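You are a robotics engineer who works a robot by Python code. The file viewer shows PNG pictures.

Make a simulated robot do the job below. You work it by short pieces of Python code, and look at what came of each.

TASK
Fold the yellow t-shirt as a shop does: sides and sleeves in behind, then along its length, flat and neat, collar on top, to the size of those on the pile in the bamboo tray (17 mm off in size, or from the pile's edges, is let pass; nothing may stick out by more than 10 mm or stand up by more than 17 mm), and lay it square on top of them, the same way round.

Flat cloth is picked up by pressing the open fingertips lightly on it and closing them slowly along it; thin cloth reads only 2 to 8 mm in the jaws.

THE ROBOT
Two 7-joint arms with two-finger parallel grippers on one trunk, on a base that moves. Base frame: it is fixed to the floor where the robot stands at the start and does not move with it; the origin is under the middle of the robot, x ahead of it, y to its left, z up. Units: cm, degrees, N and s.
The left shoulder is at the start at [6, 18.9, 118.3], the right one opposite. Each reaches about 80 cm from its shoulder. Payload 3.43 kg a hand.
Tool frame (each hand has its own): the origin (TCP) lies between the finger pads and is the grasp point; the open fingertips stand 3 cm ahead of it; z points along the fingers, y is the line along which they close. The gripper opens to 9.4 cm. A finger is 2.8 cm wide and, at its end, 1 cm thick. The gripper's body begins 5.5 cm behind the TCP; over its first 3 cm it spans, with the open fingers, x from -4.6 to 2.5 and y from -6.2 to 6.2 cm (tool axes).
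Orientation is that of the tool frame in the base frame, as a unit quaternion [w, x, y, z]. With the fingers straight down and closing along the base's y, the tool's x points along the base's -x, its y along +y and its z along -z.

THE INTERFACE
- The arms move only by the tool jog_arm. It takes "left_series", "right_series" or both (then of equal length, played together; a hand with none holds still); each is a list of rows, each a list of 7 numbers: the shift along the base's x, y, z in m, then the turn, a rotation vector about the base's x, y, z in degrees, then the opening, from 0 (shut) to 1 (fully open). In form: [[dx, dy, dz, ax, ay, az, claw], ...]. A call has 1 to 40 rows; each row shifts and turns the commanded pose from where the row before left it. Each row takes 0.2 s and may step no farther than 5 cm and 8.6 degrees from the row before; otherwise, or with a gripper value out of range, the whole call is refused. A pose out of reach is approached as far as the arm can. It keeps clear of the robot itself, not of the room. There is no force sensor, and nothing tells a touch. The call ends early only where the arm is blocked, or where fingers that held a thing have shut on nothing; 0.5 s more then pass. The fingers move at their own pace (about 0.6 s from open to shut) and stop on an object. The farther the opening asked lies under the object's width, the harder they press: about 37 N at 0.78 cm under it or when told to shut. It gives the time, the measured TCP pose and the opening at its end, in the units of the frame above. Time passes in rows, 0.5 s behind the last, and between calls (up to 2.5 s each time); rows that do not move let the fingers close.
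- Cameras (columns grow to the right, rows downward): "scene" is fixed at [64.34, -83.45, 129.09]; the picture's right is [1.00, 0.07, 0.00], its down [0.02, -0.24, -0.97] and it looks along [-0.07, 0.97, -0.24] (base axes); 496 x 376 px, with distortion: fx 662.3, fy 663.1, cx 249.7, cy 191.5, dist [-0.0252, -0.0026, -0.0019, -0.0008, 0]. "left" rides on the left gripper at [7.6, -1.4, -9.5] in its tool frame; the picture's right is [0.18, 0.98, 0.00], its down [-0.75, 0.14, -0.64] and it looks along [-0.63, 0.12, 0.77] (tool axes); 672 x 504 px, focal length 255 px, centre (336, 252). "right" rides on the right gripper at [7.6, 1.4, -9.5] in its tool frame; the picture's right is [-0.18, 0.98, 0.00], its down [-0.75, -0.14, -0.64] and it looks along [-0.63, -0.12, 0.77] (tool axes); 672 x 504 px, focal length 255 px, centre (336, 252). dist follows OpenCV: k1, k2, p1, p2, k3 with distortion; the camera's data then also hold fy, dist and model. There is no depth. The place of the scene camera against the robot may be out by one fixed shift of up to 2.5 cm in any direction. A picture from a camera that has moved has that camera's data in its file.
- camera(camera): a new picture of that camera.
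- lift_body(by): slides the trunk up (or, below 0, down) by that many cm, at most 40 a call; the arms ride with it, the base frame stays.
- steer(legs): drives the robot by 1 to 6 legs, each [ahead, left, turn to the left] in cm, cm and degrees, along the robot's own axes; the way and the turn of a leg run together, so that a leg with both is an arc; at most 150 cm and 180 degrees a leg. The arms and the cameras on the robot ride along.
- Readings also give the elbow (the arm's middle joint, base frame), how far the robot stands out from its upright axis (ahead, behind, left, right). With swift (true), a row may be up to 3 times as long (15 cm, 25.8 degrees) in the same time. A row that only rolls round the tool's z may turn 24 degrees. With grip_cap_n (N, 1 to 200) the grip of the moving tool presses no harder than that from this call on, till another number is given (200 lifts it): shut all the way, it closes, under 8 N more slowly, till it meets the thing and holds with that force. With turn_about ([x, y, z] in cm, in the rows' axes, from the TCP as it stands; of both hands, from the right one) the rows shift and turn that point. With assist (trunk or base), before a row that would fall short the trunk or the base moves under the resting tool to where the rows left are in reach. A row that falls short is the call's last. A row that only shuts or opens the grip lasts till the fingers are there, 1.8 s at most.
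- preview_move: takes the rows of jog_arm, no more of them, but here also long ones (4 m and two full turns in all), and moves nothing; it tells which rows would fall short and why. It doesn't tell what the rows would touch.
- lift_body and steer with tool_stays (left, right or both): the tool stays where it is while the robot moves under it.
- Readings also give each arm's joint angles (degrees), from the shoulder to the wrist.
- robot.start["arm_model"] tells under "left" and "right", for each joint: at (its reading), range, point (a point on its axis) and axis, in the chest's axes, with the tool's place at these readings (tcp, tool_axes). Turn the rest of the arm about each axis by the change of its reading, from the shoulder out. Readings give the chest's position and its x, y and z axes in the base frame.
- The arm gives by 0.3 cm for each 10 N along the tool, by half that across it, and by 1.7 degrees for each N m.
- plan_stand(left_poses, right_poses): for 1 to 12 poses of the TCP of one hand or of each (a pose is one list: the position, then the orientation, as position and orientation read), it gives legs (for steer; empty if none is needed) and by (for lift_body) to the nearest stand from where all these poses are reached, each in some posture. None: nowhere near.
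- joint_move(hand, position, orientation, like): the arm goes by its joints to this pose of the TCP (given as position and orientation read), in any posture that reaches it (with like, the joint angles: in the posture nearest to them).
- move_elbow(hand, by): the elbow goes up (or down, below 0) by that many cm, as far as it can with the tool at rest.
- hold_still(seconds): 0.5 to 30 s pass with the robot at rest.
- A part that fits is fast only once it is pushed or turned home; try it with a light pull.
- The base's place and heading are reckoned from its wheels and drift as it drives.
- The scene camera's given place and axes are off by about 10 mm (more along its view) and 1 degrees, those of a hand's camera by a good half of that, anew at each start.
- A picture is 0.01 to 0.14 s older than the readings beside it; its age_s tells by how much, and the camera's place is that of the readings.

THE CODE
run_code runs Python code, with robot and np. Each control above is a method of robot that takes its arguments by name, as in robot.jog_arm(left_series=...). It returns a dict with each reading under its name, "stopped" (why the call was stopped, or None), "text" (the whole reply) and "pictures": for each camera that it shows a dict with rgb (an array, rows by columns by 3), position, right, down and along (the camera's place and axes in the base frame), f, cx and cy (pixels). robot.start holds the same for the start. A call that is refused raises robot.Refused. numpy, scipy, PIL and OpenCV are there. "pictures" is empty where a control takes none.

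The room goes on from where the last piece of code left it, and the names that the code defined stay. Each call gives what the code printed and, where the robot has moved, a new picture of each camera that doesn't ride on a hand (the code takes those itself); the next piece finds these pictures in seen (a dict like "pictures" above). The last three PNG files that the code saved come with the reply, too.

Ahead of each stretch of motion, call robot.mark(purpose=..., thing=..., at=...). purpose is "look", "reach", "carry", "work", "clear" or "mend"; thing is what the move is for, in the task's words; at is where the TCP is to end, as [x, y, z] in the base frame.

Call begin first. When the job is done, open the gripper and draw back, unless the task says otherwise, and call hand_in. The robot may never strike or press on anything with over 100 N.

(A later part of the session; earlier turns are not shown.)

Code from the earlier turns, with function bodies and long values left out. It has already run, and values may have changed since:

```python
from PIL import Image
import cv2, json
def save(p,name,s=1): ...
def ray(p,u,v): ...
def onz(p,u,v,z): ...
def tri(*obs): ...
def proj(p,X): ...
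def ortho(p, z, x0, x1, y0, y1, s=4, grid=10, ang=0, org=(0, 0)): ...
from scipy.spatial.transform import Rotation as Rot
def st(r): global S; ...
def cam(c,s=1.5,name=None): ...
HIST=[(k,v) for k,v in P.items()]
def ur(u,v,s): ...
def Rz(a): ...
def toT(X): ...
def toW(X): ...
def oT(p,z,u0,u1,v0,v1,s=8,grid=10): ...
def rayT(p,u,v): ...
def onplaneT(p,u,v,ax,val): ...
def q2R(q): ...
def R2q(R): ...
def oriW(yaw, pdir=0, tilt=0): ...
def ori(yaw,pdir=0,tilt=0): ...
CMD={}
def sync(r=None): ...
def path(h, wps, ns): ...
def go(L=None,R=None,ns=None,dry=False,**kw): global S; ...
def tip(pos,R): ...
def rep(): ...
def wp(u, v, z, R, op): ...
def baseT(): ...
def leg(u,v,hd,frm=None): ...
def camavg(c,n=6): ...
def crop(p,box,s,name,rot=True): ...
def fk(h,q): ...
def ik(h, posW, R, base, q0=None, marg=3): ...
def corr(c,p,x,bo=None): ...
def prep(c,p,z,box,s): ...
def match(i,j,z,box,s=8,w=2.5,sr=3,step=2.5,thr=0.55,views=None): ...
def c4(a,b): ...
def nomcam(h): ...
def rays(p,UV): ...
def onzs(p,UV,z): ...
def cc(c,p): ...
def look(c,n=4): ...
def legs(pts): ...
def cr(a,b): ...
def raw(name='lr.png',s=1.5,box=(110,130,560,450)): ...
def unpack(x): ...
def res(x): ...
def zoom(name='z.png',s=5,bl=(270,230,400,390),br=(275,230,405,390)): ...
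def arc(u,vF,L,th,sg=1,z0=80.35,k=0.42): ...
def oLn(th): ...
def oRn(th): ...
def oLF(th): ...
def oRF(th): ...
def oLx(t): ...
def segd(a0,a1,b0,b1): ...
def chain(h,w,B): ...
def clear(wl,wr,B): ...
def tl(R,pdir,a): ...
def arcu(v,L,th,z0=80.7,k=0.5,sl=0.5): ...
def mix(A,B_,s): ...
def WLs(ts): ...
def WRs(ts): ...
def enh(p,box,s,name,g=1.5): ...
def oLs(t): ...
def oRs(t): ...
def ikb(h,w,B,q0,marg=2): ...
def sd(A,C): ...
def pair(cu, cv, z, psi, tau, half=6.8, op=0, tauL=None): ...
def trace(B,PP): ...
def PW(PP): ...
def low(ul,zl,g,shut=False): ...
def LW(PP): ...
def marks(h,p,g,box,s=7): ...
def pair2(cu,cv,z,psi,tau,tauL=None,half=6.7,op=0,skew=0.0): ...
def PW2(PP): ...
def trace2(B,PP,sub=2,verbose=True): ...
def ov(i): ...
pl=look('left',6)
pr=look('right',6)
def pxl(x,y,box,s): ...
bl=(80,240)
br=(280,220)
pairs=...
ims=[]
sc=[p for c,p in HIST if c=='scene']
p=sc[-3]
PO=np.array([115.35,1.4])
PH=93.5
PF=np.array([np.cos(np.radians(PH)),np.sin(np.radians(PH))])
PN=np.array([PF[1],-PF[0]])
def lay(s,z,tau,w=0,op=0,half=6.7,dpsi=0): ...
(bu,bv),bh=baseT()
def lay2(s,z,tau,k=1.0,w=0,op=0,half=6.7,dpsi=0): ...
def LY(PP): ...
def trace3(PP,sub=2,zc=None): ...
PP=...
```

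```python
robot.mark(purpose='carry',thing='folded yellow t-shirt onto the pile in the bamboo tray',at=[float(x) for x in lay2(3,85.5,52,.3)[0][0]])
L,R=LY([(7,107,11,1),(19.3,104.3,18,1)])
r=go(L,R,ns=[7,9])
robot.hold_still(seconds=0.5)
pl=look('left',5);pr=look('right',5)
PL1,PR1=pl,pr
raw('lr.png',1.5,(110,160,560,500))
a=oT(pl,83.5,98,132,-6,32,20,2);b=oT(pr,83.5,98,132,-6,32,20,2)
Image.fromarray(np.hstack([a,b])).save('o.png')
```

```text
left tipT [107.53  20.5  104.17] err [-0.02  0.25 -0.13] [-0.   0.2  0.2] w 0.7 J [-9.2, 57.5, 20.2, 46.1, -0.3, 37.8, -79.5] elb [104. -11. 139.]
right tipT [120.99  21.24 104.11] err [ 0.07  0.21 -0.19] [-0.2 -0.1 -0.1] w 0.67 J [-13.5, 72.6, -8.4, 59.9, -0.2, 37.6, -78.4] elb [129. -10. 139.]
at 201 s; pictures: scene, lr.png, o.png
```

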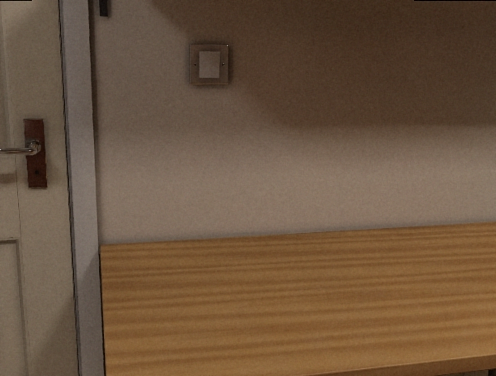

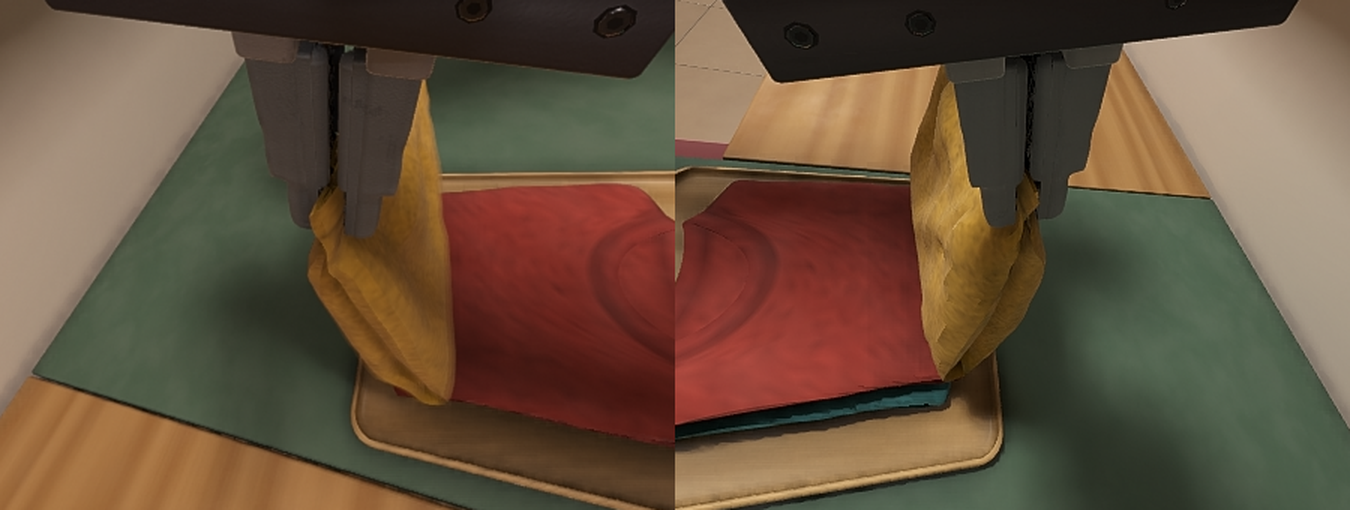

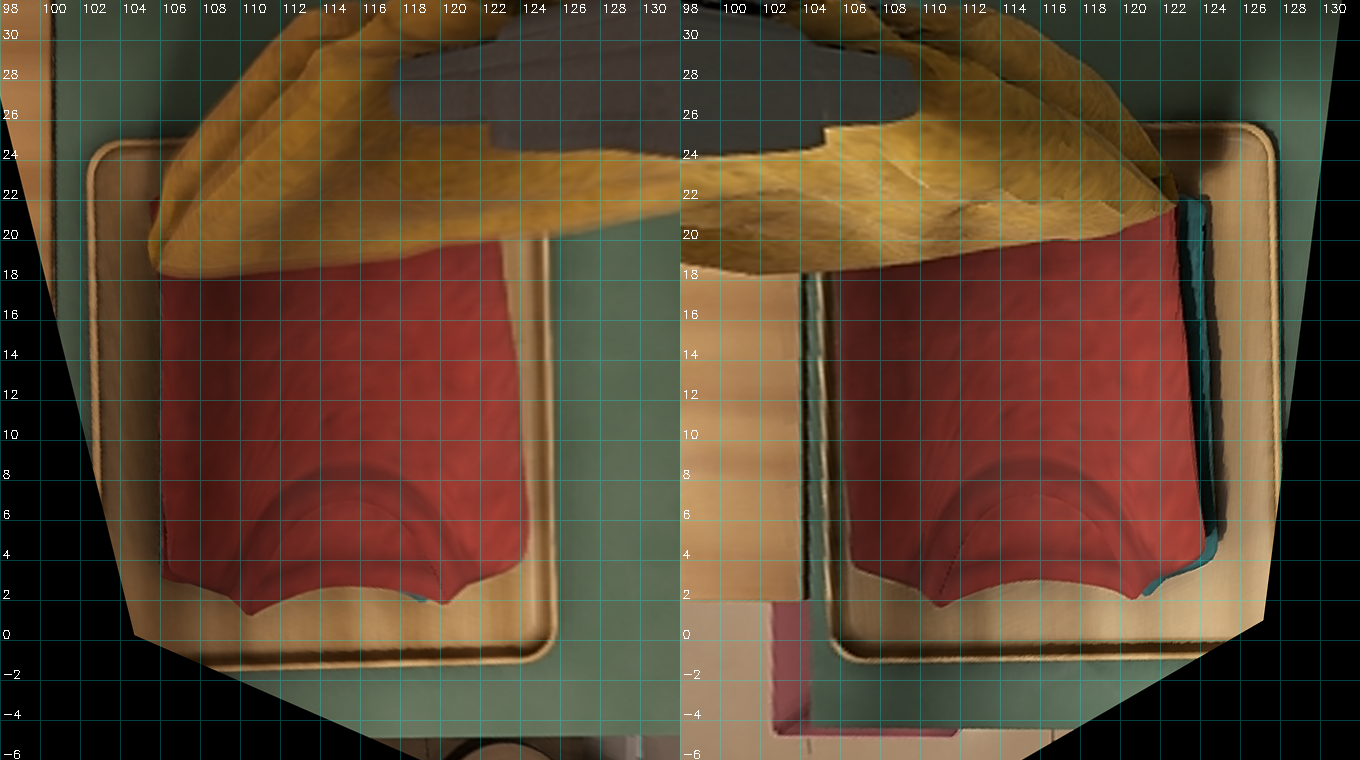

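```python
PP=[(21.8,103.0,20,1,0,0,6.7,-6),(21.6,100.8,20,1,0,0,6.7,-6),(18.6,99.2,22,1,0,0,6.7,-4.5),(14.6,97.0,25,1,0,0,6.7,-3)]
trace3([(19.3,104.3,18,1,0,0,6.7,0)]+PP,1)
L,R=LY(PP)
r=go(L,R,ns=[4,3,4,4])
pl=look('left',5);pr=look('right',5)
PL2,PR2=pl,pr
raw('lr.png',1.5,(110,160,560,500))
a=oT(pl,83.5,98,132,-6,32,20,2);b=oT(pr,83.5,98,132,-6,32,20,2)
Image.fromarray(np.hstack([a,b])).save('o.png')
```

```text
[19.3, 104.3, 18.0, 1.0, 0.0, 0.0, 6.7, 0.0] 0.0 0.0 [-9, 57, 21, 46, 0, 37, -80] [-13, 72, -8, 61, 0, 37, -78] [3.0, 4.0]
[21.8, 103.0, 20.0, 1.0, 0.0, 0.0, 6.7, -6.0] 0.0 0.0 [-9, 69, 13, 37, 0, 41, -86] [-13, 76, -9, 56, 0, 36, -73] [3.0, 4.0]
[21.6, 100.8, 20.0, 1.0, 0.0, 0.0, 6.7, -6.0] 0.0 0.0 [-9, 71, 14, 36, 0, 39, -86] [-13, 78, -8, 55, 0, 34, -73] [3.0, 4.0]
[18.6, 99.2, 22.0, 1.0, 0.0, 0.0, 6.7, -4.5] 0.0 0.0 [-9, 60, 24, 48, 0, 26, -85] [-14, 71, -3, 68, 0, 21, -74] [4.0, 5.0]
[14.6, 97.0, 25.0, 1.0, 0.0, 0.0, 6.7, -3.0] 0.0 0.0 [-10, 51, 35, 59, 1, 10, -83] [-15, 65, 3, 81, -1, 5, -75] [5.0, 6.0]
left tipT [107.81  16.2   96.85] err [-0.02  0.3  -0.14] [-0.3  0.3  0.2] w 0.7 J [-10.0, 50.9, 35.2, 57.4, -2.0, 11.4, -80.3] elb [104. -13. 138.]
right tipT [121.35  16.27  96.85] err [ 0.09  0.29 -0.14] [-0.2 -0.3 -0.2] w 0.67 J [-14.5, 65.5, 3.5, 79.4, -1.2, 5.9, -74.2] elb [129. -10. 139.]
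at 205 s; pictures: scene, lr.png, o.png
```

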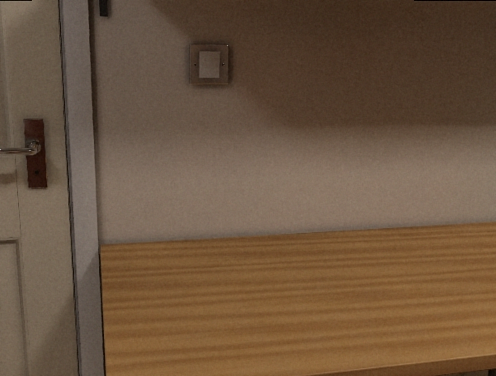

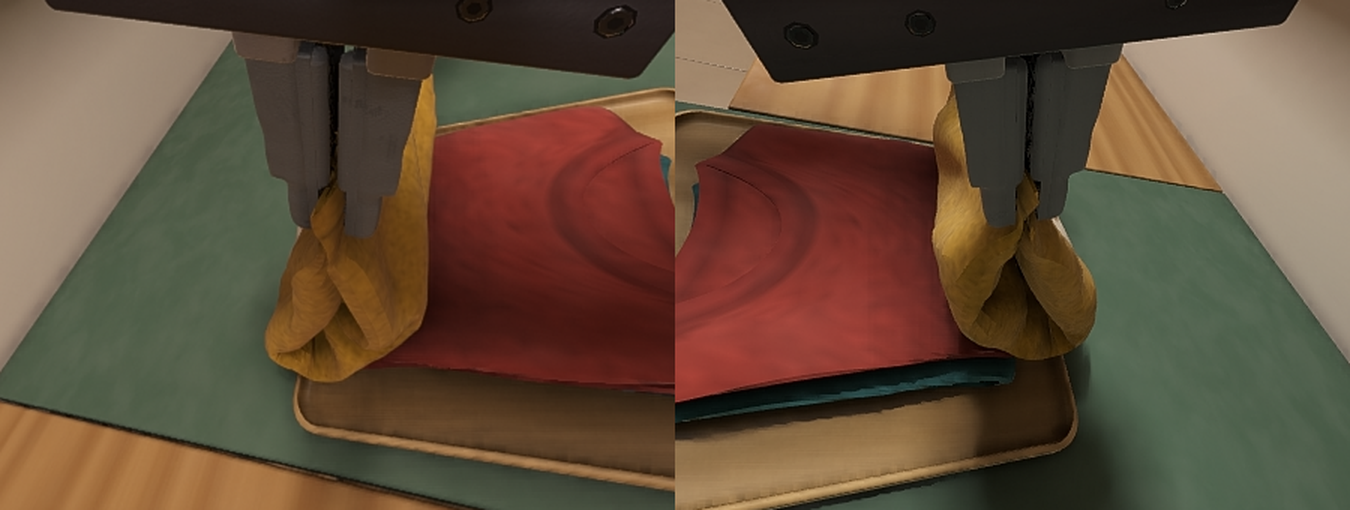

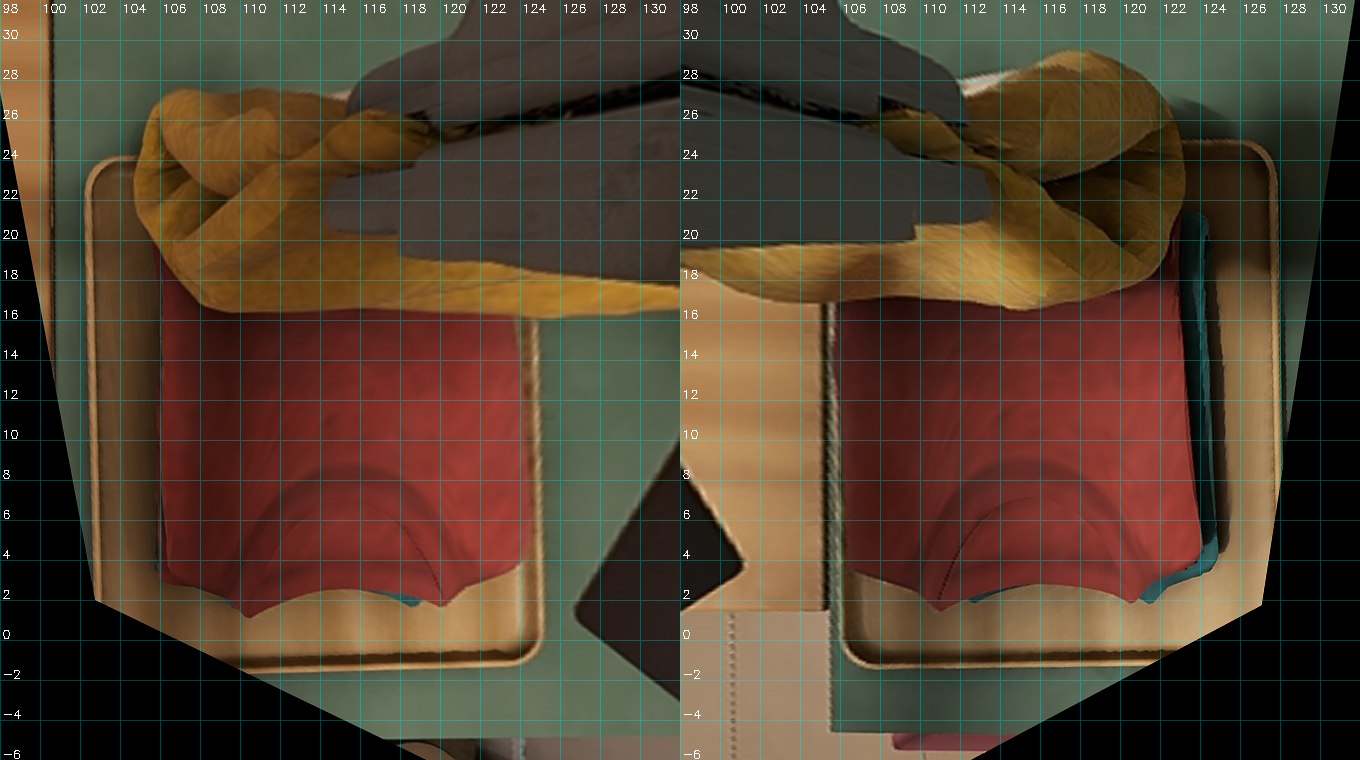

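```python
PP=[(9.8,95.0,33,1,0,0,6.7,-1.5),(5.5,91.0,43,0.75,0,0,6.7,0)]
trace3([(14.6,97.0,25,1,0,0,6.7,-3)]+PP,3)
L,R=LY(PP)
r=go(L,R,ns=[6,6])
pl=look('left',5);pr=look('right',5)
PL3,PR3=pl,pr
raw('lr.png',1.5,(110,160,560,500))
a=oT(pl,84.3,98,132,-6,32,20,2);b=oT(pr,84.3,98,132,-6,32,20,2)
Image.fromarray(np.hstack([a,b])).save('o.png')
```

```text
[14.6, 97.0, 25.0, 1.0, 0.0, 0.0, 6.7, -3.0] 0.0 0.0 [-10, 51, 36, 58, 1, 11, -83] [-15, 65, 4, 80, -1, 5, -75] [5.0, 6.0]
[13.0, 96.3, 27.7, 1.0, 0.0, 0.0, 6.7, -2.5] 0.0 0.0 [-10, 47, 41, 62, 2, 3, -84] [-15, 63, 7, 85, 1, -3, -77] [5.0, 6.0]
[11.4, 95.7, 30.3, 1.0, 0.0, 0.0, 6.7, -2.0] 0.0 0.0 [-11, 44, 45, 66, -1, -5, -80] [-15, 61, 10, 90, 0, -12, -77] [6.0, 7.0]
[9.8, 95.0, 33.0, 1.0, 0.0, 0.0, 6.7, -1.5] 0.0 0.0 [-11, 42, 49, 69, -1, -13, -80] [-16, 60, 12, 93, 0, -20, -77] [7.0, 8.0]
[8.4, 93.7, 36.3, 0.9, 0.0, 0.0, 6.7, -1.0] 0.0 0.0 [-12, 42, 52, 71, 2, -22, -82] [-17, 61, 15, 95, 2, -29, -79] [7.0, 8.0]
[6.9, 92.3, 39.7, 0.8, 0.0, 0.0, 6.7, -0.5] 0.0 0.0 [-13, 43, 56, 71, 4, -30, -83] [-18, 62, 18, 97, 4, -37, -80] [7.0, 8.0]
[5.5, 91.0, 43.0, 0.8, 0.0, 0.0, 6.7, 0.0] 0.0 0.0 [-14, 44, 59, 71, 5, -38, -83] [-19, 64, 21, 97, 6, -46, -81] [7.0, 8.0]
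left tipT [108.44   6.79  90.85] err [-0.    0.33 -0.15] [-0.1 -0.2 -0.2] w 0.7 J [-13.6, 46.2, 56.3, 72.6, 5.0, -38.6, -82.9] elb [105. -15. 135.]
right tipT [121.85   7.52  90.83] err [ 0.07  0.26 -0.16] [-0.1 -0.1 -0.1] w 0.67 J [-18.3, 63.8, 22.5, 94.8, 4.9, -44.6, -81.2] elb [127. -11. 135.]
at 209 s; pictures: scene, lr.png, o.png
```

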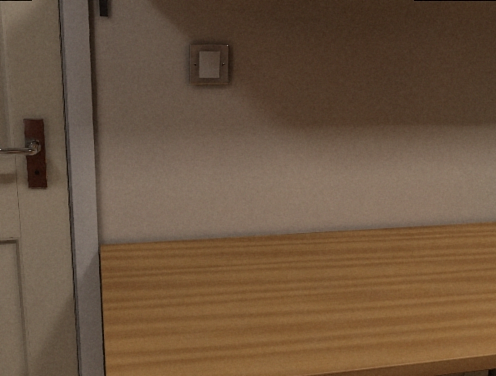

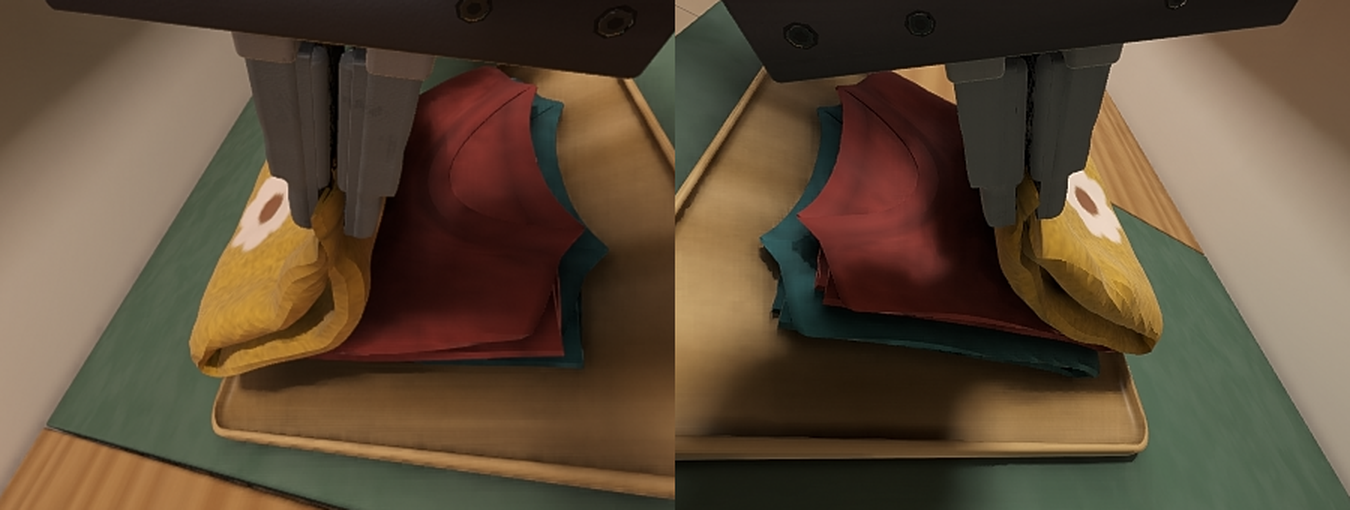

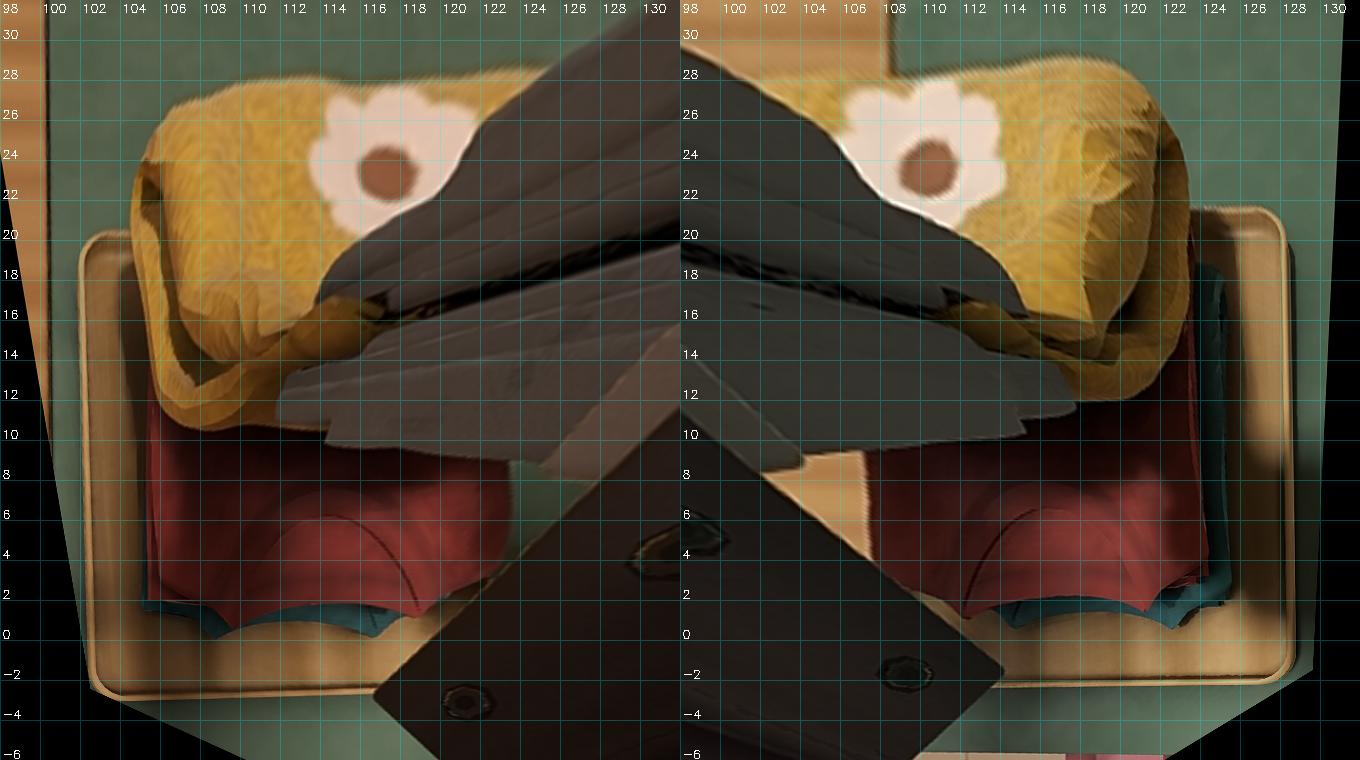

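```python
PP=[(2.8,88.6,49,0.5,0,0,6.7,0),(1.7,86.6,53,0.3,0,0,6.7,0)]
L,R=LY(PP)
r=go(L,R,ns=[4,4])
pl=look('left',5);pr=look('right',5)
PL4,PR4=pl,pr
raw('lr.png',1.5,(110,160,560,500))
a=oT(pl,84.3,98,132,-6,32,20,2);b=oT(pr,84.3,98,132,-6,32,20,2)
Image.fromarray(np.hstack([a,b])).save('o.png')
zoom('z.png',3.2,(190,210,400,450),(275,210,485,450))
print(toT(pl['position']).round(1),toT(pr['position']).round(1))
```

```text
left tipT [108.62   2.94  86.5 ] err [-0.01  0.26 -0.1 ] [-0.   0.1  0.2] w 0.7 J [-20.7, 58.1, 62.0, 65.7, 16.7, -58.7, -85.2] elb [108. -17. 128.]
right tipT [122.11   3.67  86.43] err [ 0.11  0.22 -0.15] [-0.4  0.   0. ] w 0.67 J [-25.6, 74.4, 28.4, 89.5, 16.6, -64.7, -82.4] elb [124. -13. 128.]
[101.4  -7.6  92.5] [131.3  -6.7  92.5]
at 211 s; pictures: scene, lr.png, o.png, z.png
```

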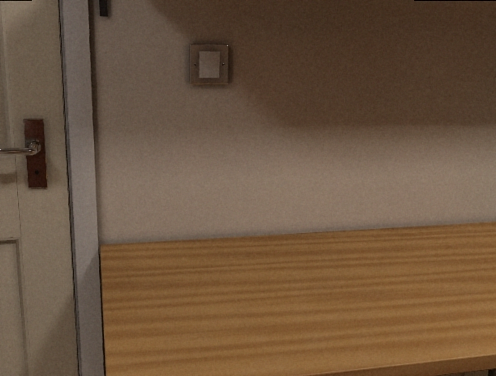

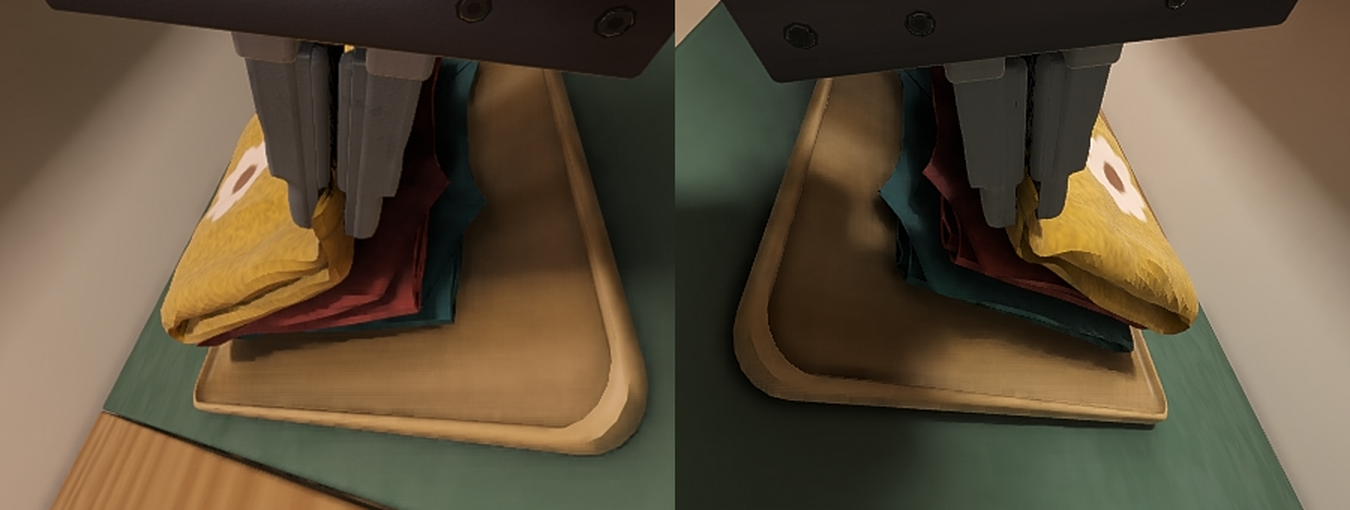

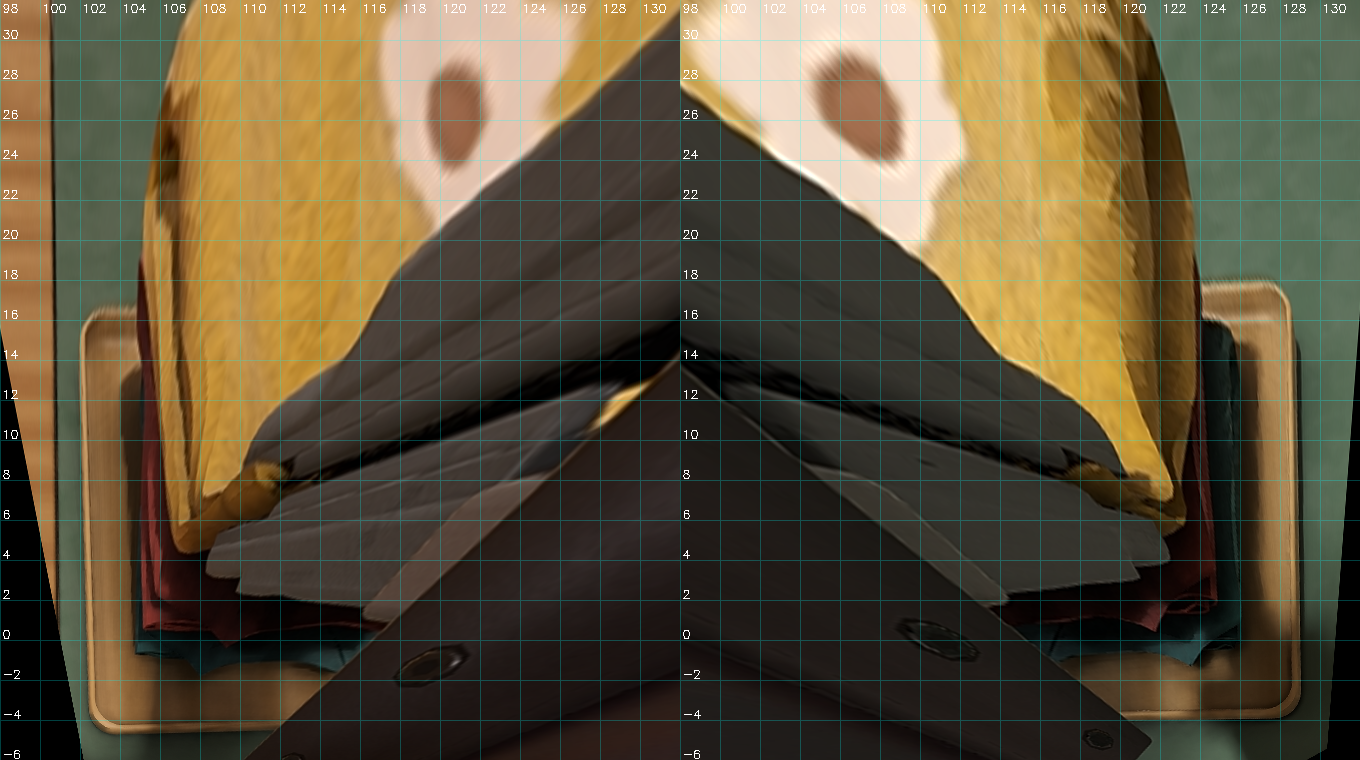

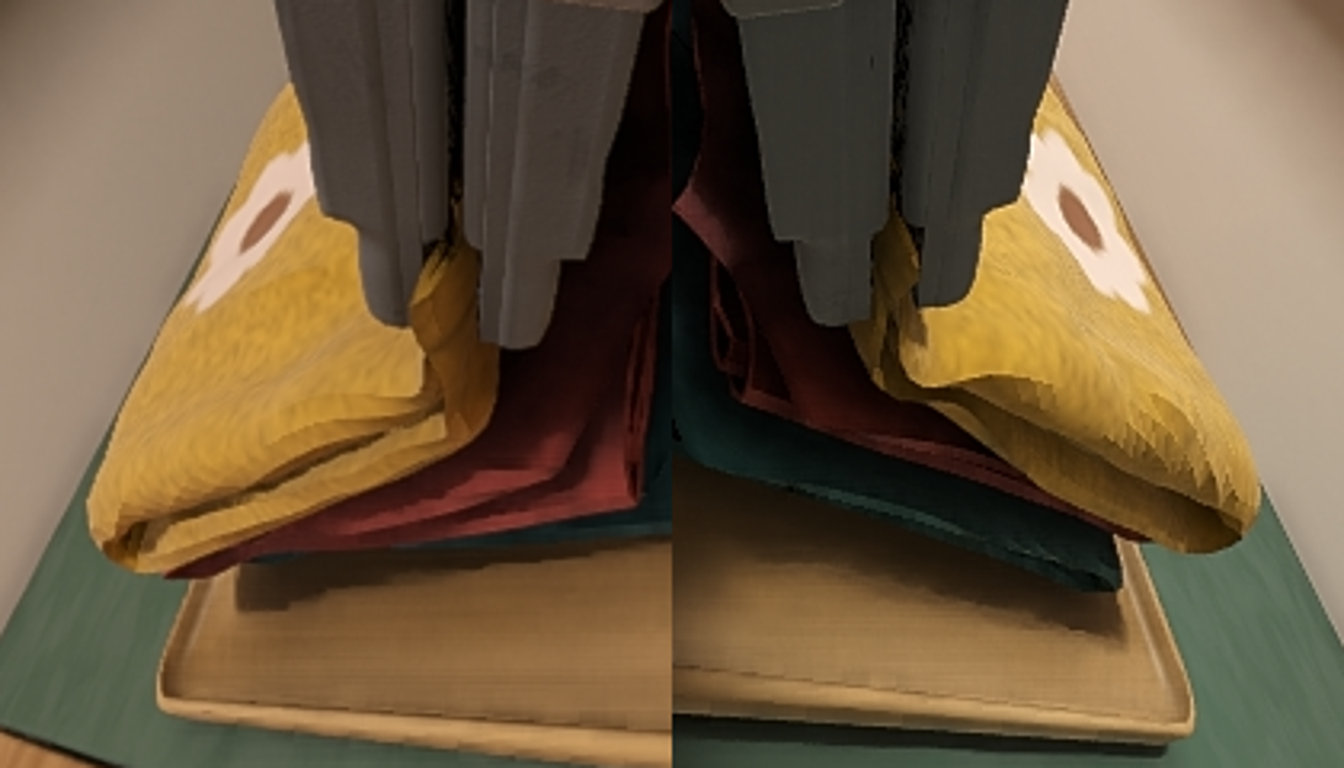

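```python
L,R=LY([(2.0,85.7,53,0.3,0,0)])
r=go(L,R,ns=[3])
robot.mark(purpose='clear',thing='folded yellow t-shirt',at=[float(x) for x in lay2(-3,101,45,.4)[0][0]])
L,R=LY([(2.5,86.4,53,0.3,0,0.30),(2.5,86.4,53,0.3,0,0.30),(-2.5,86.3,53,0.3,0,0.30)])
r=go(L,R,ns=[3,1,7])
pl=look('left',5);pr=look('right',5)
PL5,PR5=pl,pr
raw('lr.png',1.5,(110,160,560,500))
zoom('z.png',3.2,(190,180,400,450),(275,180,485,450))
```

```text
left tipT [108.58   3.19  85.58] err [-0.02  0.21 -0.12] [-0.  -0.1  0.2] w 0.7 J [-20.4, 60.6, 61.1, 63.7, 16.5, -58.3, -85.4] elb [108. -17. 127.]
right tipT [122.05   4.02  85.56] err [ 0.07  0.25 -0.13] [-0.3  0.   0. ] w 0.67 J [-25.3, 76.4, 27.8, 87.4, 16.4, -64.0, -82.7] elb [124. -13. 127.]
left tipT [108.89  -1.31  86.26] err [ 0.01  0.2  -0.05] [ 0.2  0.2 -0. ] w 2.78 J [-24.4, 57.1, 66.5, 68.8, 18.5, -65.1, -82.3] elb [109. -18. 128.]
right tipT [122.32  -0.52  86.23] err [ 0.08  0.2  -0.07] [-0.2  0.3 -0.2] w 2.86 J [-29.5, 73.9, 32.7, 92.7, 18.8, -71.2, -78.6] elb [122. -14. 127.]
at 215 s; pictures: scene, lr.png, z.png
```

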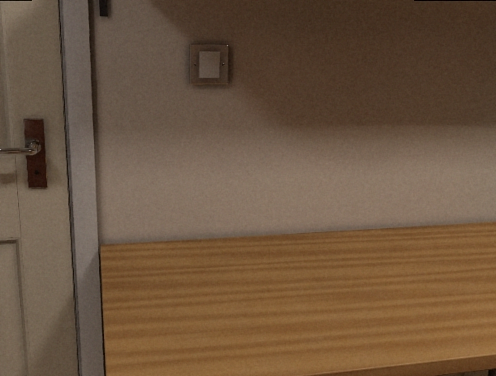

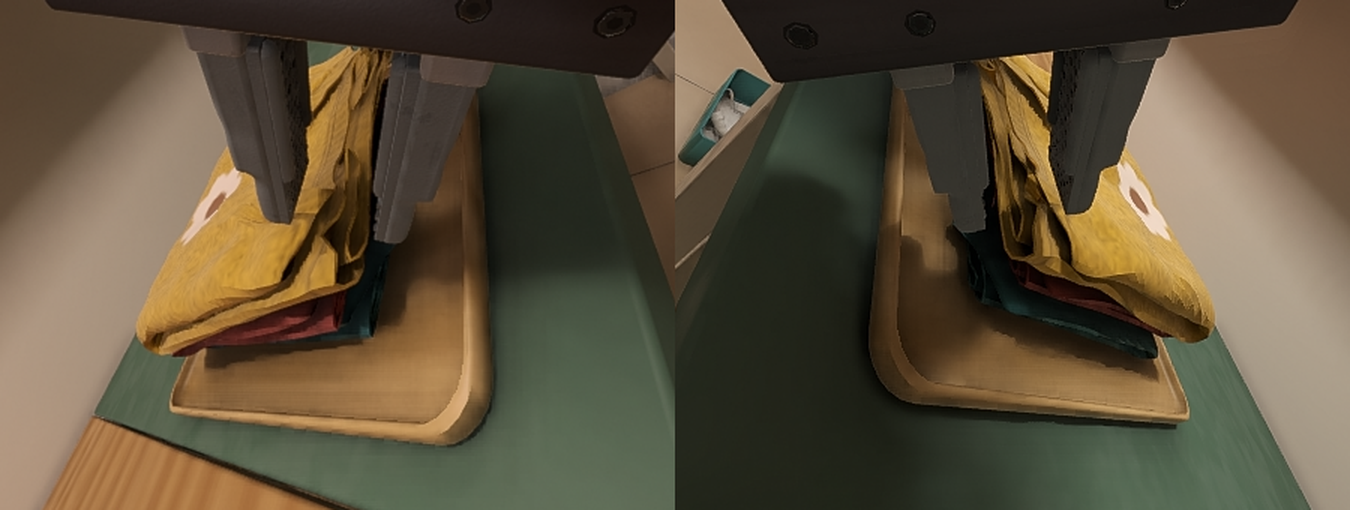

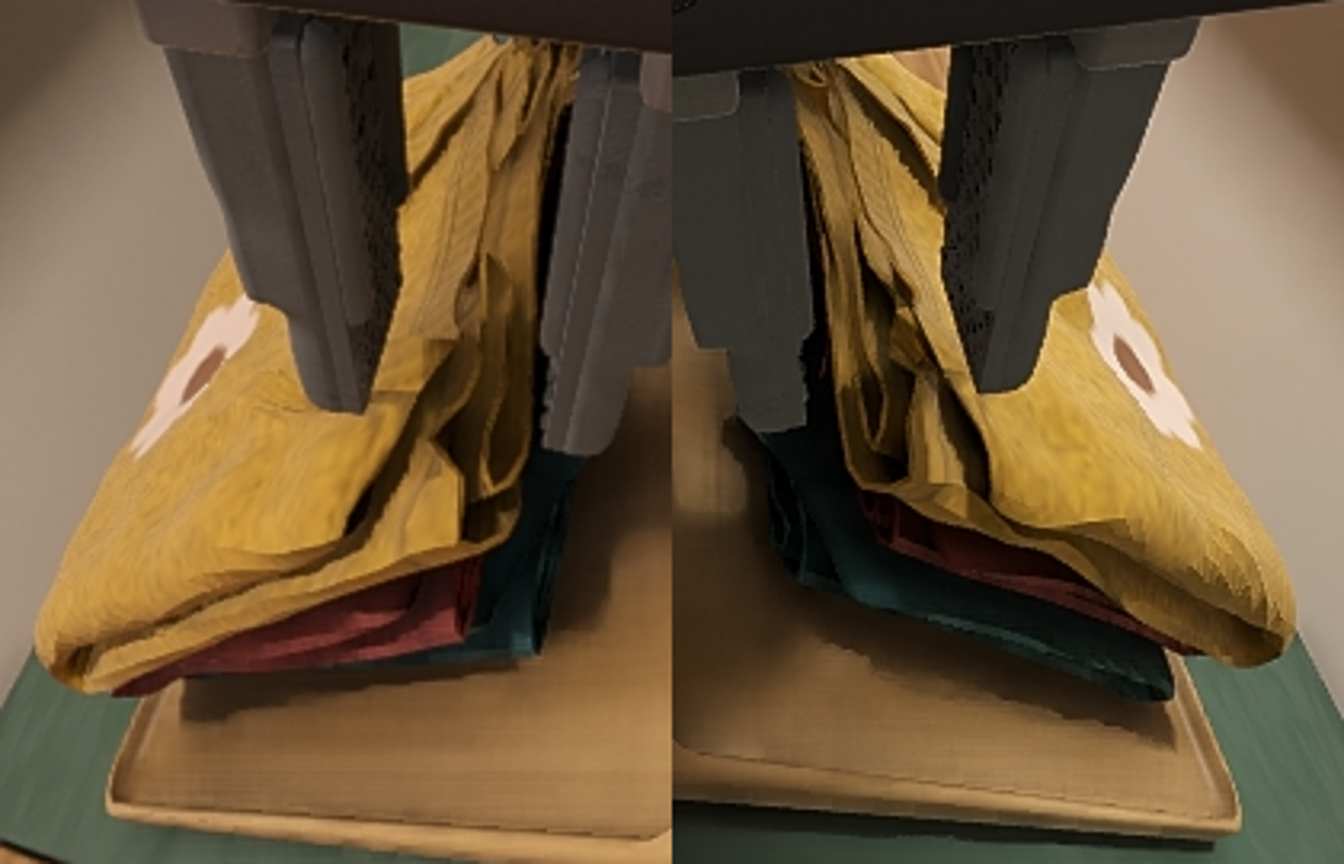

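```python
PP=[(-5.0,88.5,51,0.35,0,0.5),(-3.5,95,44,0.6,0,1.0),(3,101,36,1,0,1.0)]
trace3([(-2.5,86.3,53,0.3,0,0.3)]+PP,2)
L,R=LY(PP)
r=go(L,R,ns=[3,4,5])
pl=look('left',6);pr=look('right',6)
PL6,PR6=pl,pr
raw('lr.png',1.5,(110,160,560,500))
a=oT(pl,85,98,132,-6,32,20,2);b=oT(pr,85,98,132,-6,32,20,2)
Image.fromarray(np.hstack([a,b])).save('o.png')
print(toT(pl['position']).round(1),toT(pr['position']).round(1))
```

```text
[-2.5, 86.3, 53.0, 0.3, 0.0, 0.3] 0.0 0.0 [-24, 57, 67, 69, 18, -65, -82] [-30, 74, 33, 93, 19, -71, -79] [4.0, 4.0]
[-3.8, 87.4, 52.0, 0.3, 0.0, 0.4] 0.0 0.0 [-25, 53, 68, 73, 18, -66, -81] [-31, 71, 34, 96, 19, -72, -77] [4.0, 5.0]
[-5.0, 88.5, 51.0, 0.4, 0.0, 0.5] 0.0 0.0 [-26, 49, 70, 77, 18, -66, -80] [-32, 68, 35, 100, 19, -73, -76] [5.0, 5.0]
[-4.2, 91.8, 47.5, 0.5, 0.0, 0.8] 0.0 0.0 [-23, 40, 68, 85, 13, -60, -80] [-28, 60, 34, 107, 14, -68, -77] [6.0, 7.0]
[-3.5, 95.0, 44.0, 0.6, 0.0, 1.0] 0.0 0.0 [-20, 31, 65, 92, 10, -53, -81] [-25, 52, 31, 113, 10, -61, -78] [7.0, 8.0]
[-0.2, 98.0, 40.0, 0.8, 0.0, 1.0] 0.0 0.0 [-16, 26, 59, 94, 5, -40, -81] [-21, 47, 26, 114, 5, -47, -79] [8.0, 9.0]
[3.0, 101.0, 36.0, 1.0, 0.0, 1.0] 0.0 0.0 [-13, 24, 52, 93, 0, -25, -78] [-18, 43, 20, 111, 0, -31, -77] [9.0, 10.0]
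left tipT [108.63   4.28 100.85] err [ 0.06  0.33 -0.15] [-0.1  0.   0.2] w 9.38 J [-13.1, 24.2, 51.6, 92.5, 1.0, -25.2, -79.0] elb [104. -18. 146.]
right tipT [122.01   5.01 100.82] err [ 0.08  0.25 -0.18] [-0.2  0.2 -0.3] w 9.36 J [-17.4, 42.7, 20.8, 110.6, -0.4, -31.3, -76.4] elb [129. -14. 146.]
[100.2  -3.7 108.9] [132.1  -2.6 109. ]
at 218 s; pictures: scene, lr.png, o.png
```

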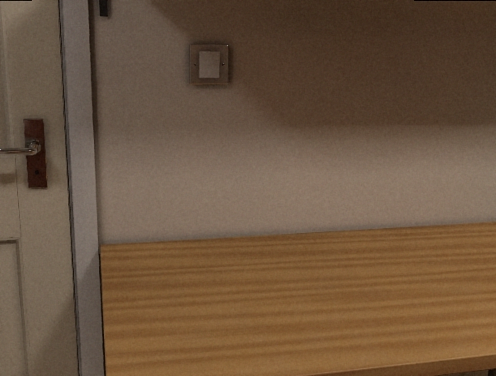

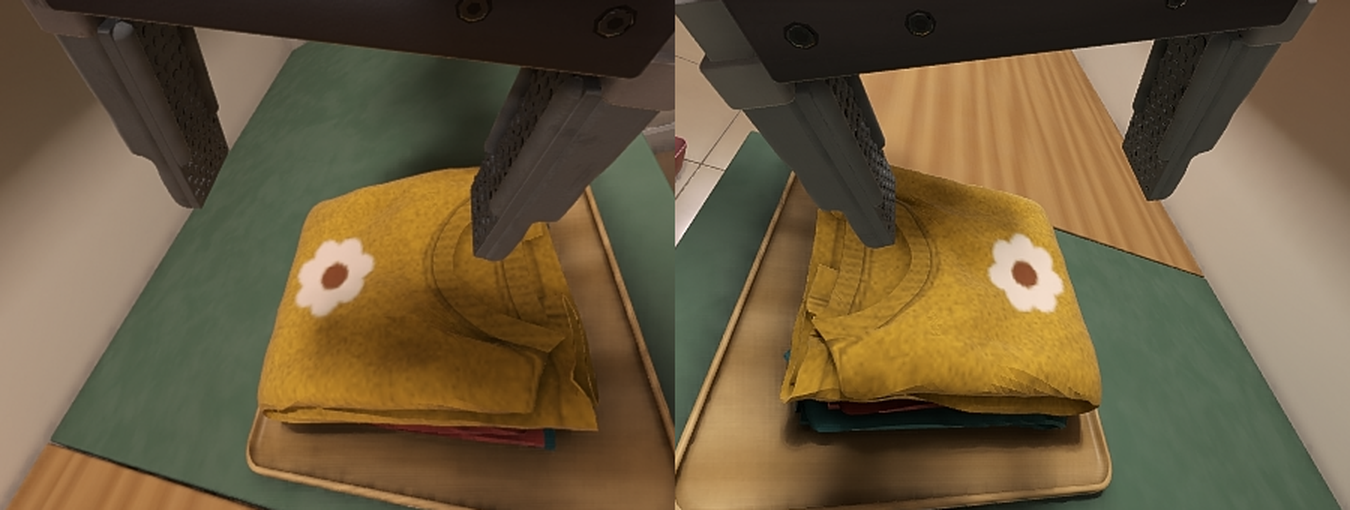

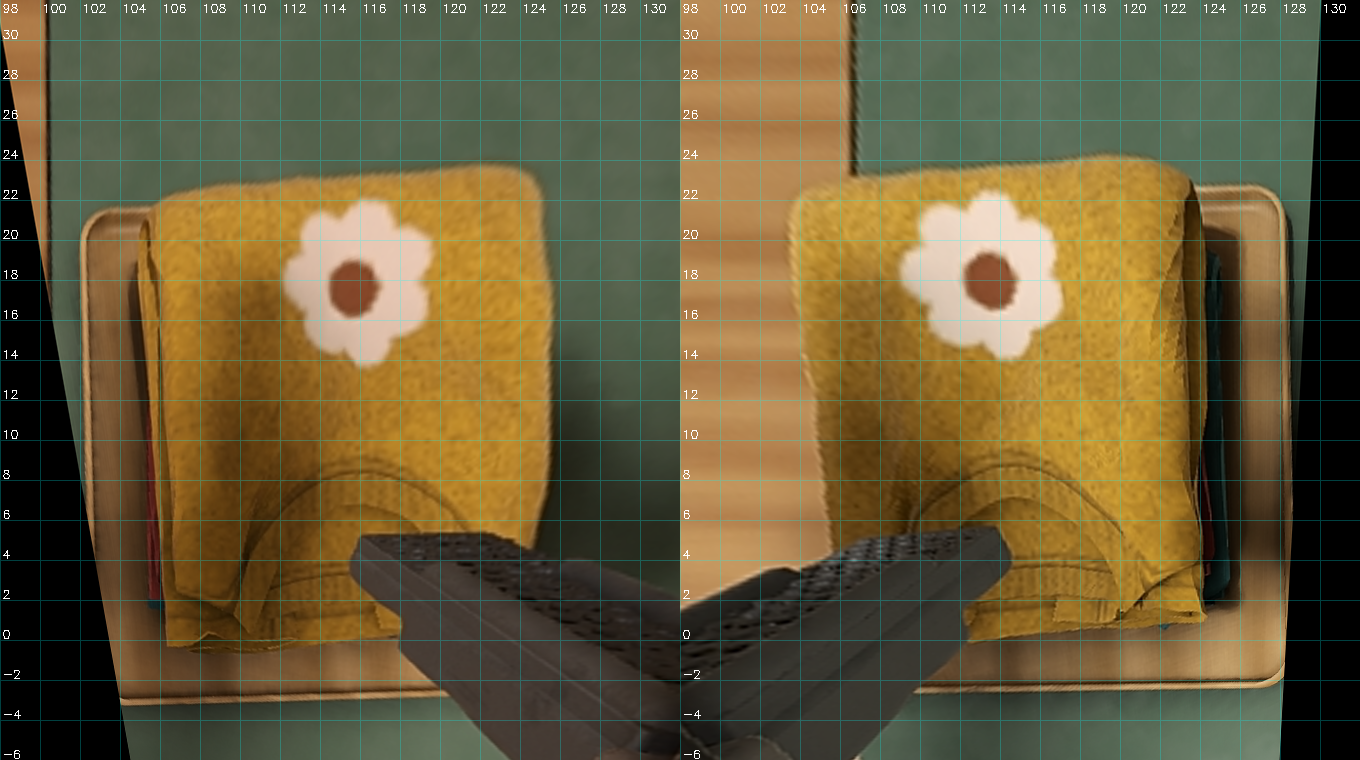

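```python
def samp(p,U,V,z):
    X=toW(np.stack([U,V,np.full_like(U,z) if np.isscalar(z) else z],-1).reshape(-1,3))
    uv=proj(p,X).reshape(*U.shape,2).astype(np.float32)
    return cv2.remap(p['rgb'].astype(np.float32),uv[...,0],uv[...,1],cv2.INTER_CUBIC)
def PG(w0,w1,s0,s1,k):
    w,s=np.meshgrid(np.arange(w0,w1,1/k),np.arange(s1,s0,-1/k))
    return PO[0]+PN[0]*w+PF[0]*s,PO[1]+PN[1]*w+PF[1]*s,w,s
def sweep(pa,pb,zs,k=10,sig=0.7,dvs=(0,)):
    U,V,w,s=PG(-12,12,-4,26,k);out=[]
    def nm(a):
        g=np.log(a[...,:2].mean(-1).clip(1)+5);g=cv2.GaussianBlur(g,(0,0),0.09*k)-cv2.GaussianBlur(g,(0,0),0.45*k)
        return g/np.sqrt(cv2.GaussianBlur(g*g,(0,0),0.5*k)+1e-6)
    for dv in dvs:
        C=[]
        for z in zs:
            a=nm(samp(pa,U,V-dv/2,z));b=nm(samp(pb,U,V+dv/2,z));C.append(cv2.GaussianBlur(a*b,(0,0),sig*k))
        out.append(np.array(C))
    return np.array(out),U,V,w,s
zs=np.arange(83,89,0.1);dvs=(0.2,0.3,0.4,0.5,0.6)
C,U,V,w,s=sweep(PL6,PR6,zs,10,0.8,dvs)
print(C.max(1)[:,60:200,50:190].mean((1,2)).round(2))
Cm=C.max(0);Z=zs[Cm.argmax(0)];Q=Cm.max(0)
for ss in range(22,-1,-2):
    i=int((26-ss)*10);print('%3d'%ss,' '.join(('%5.1f'%Z[i,int((ww+12)*10)] if Q[i,int((ww+12)*10)]>0.35 else '   . ') for ww in range(-8,9,2)))
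crop(PL6,(250,250,530,470),4.6,'l.png');crop(PR6,(160,250,440,470),4.6,'r.png')
```

```text
[0.4  0.53 0.59 0.55 0.44]
 22  88.9  84.9  85.1  85.1  85.0  85.1  85.2  85.2  85.3
 20  86.5  86.3  86.6  86.8  86.9  86.9  87.0  87.0  86.6
 18    .   87.2  87.3  87.1  87.0  87.0  88.7  87.4    . 
 16    .   87.1  87.2  87.1  86.5  86.6  86.9  87.3    . 
 14    .   87.1  87.1  86.9  86.5  86.5  86.6  87.2    . 
 12    .   87.0  87.0  87.0  86.5  86.4  86.7  86.8    . 
 10    .   86.7  86.9  86.9    .     .   86.9  86.9    . 
  8    .   86.6    .   86.3  86.2  86.5  86.9  87.1    . 
  6    .     .     .   85.9  86.0  86.1  86.4  86.9    . 
  4    .   86.2    .     .     .     .   86.5    .     . 
  2    .   86.9    .   83.4  83.9    .     .     .     . 
  0    .     .     .   84.6  84.8  83.0    .     .     .
at 218 s; pictures: l.png, r.png
```

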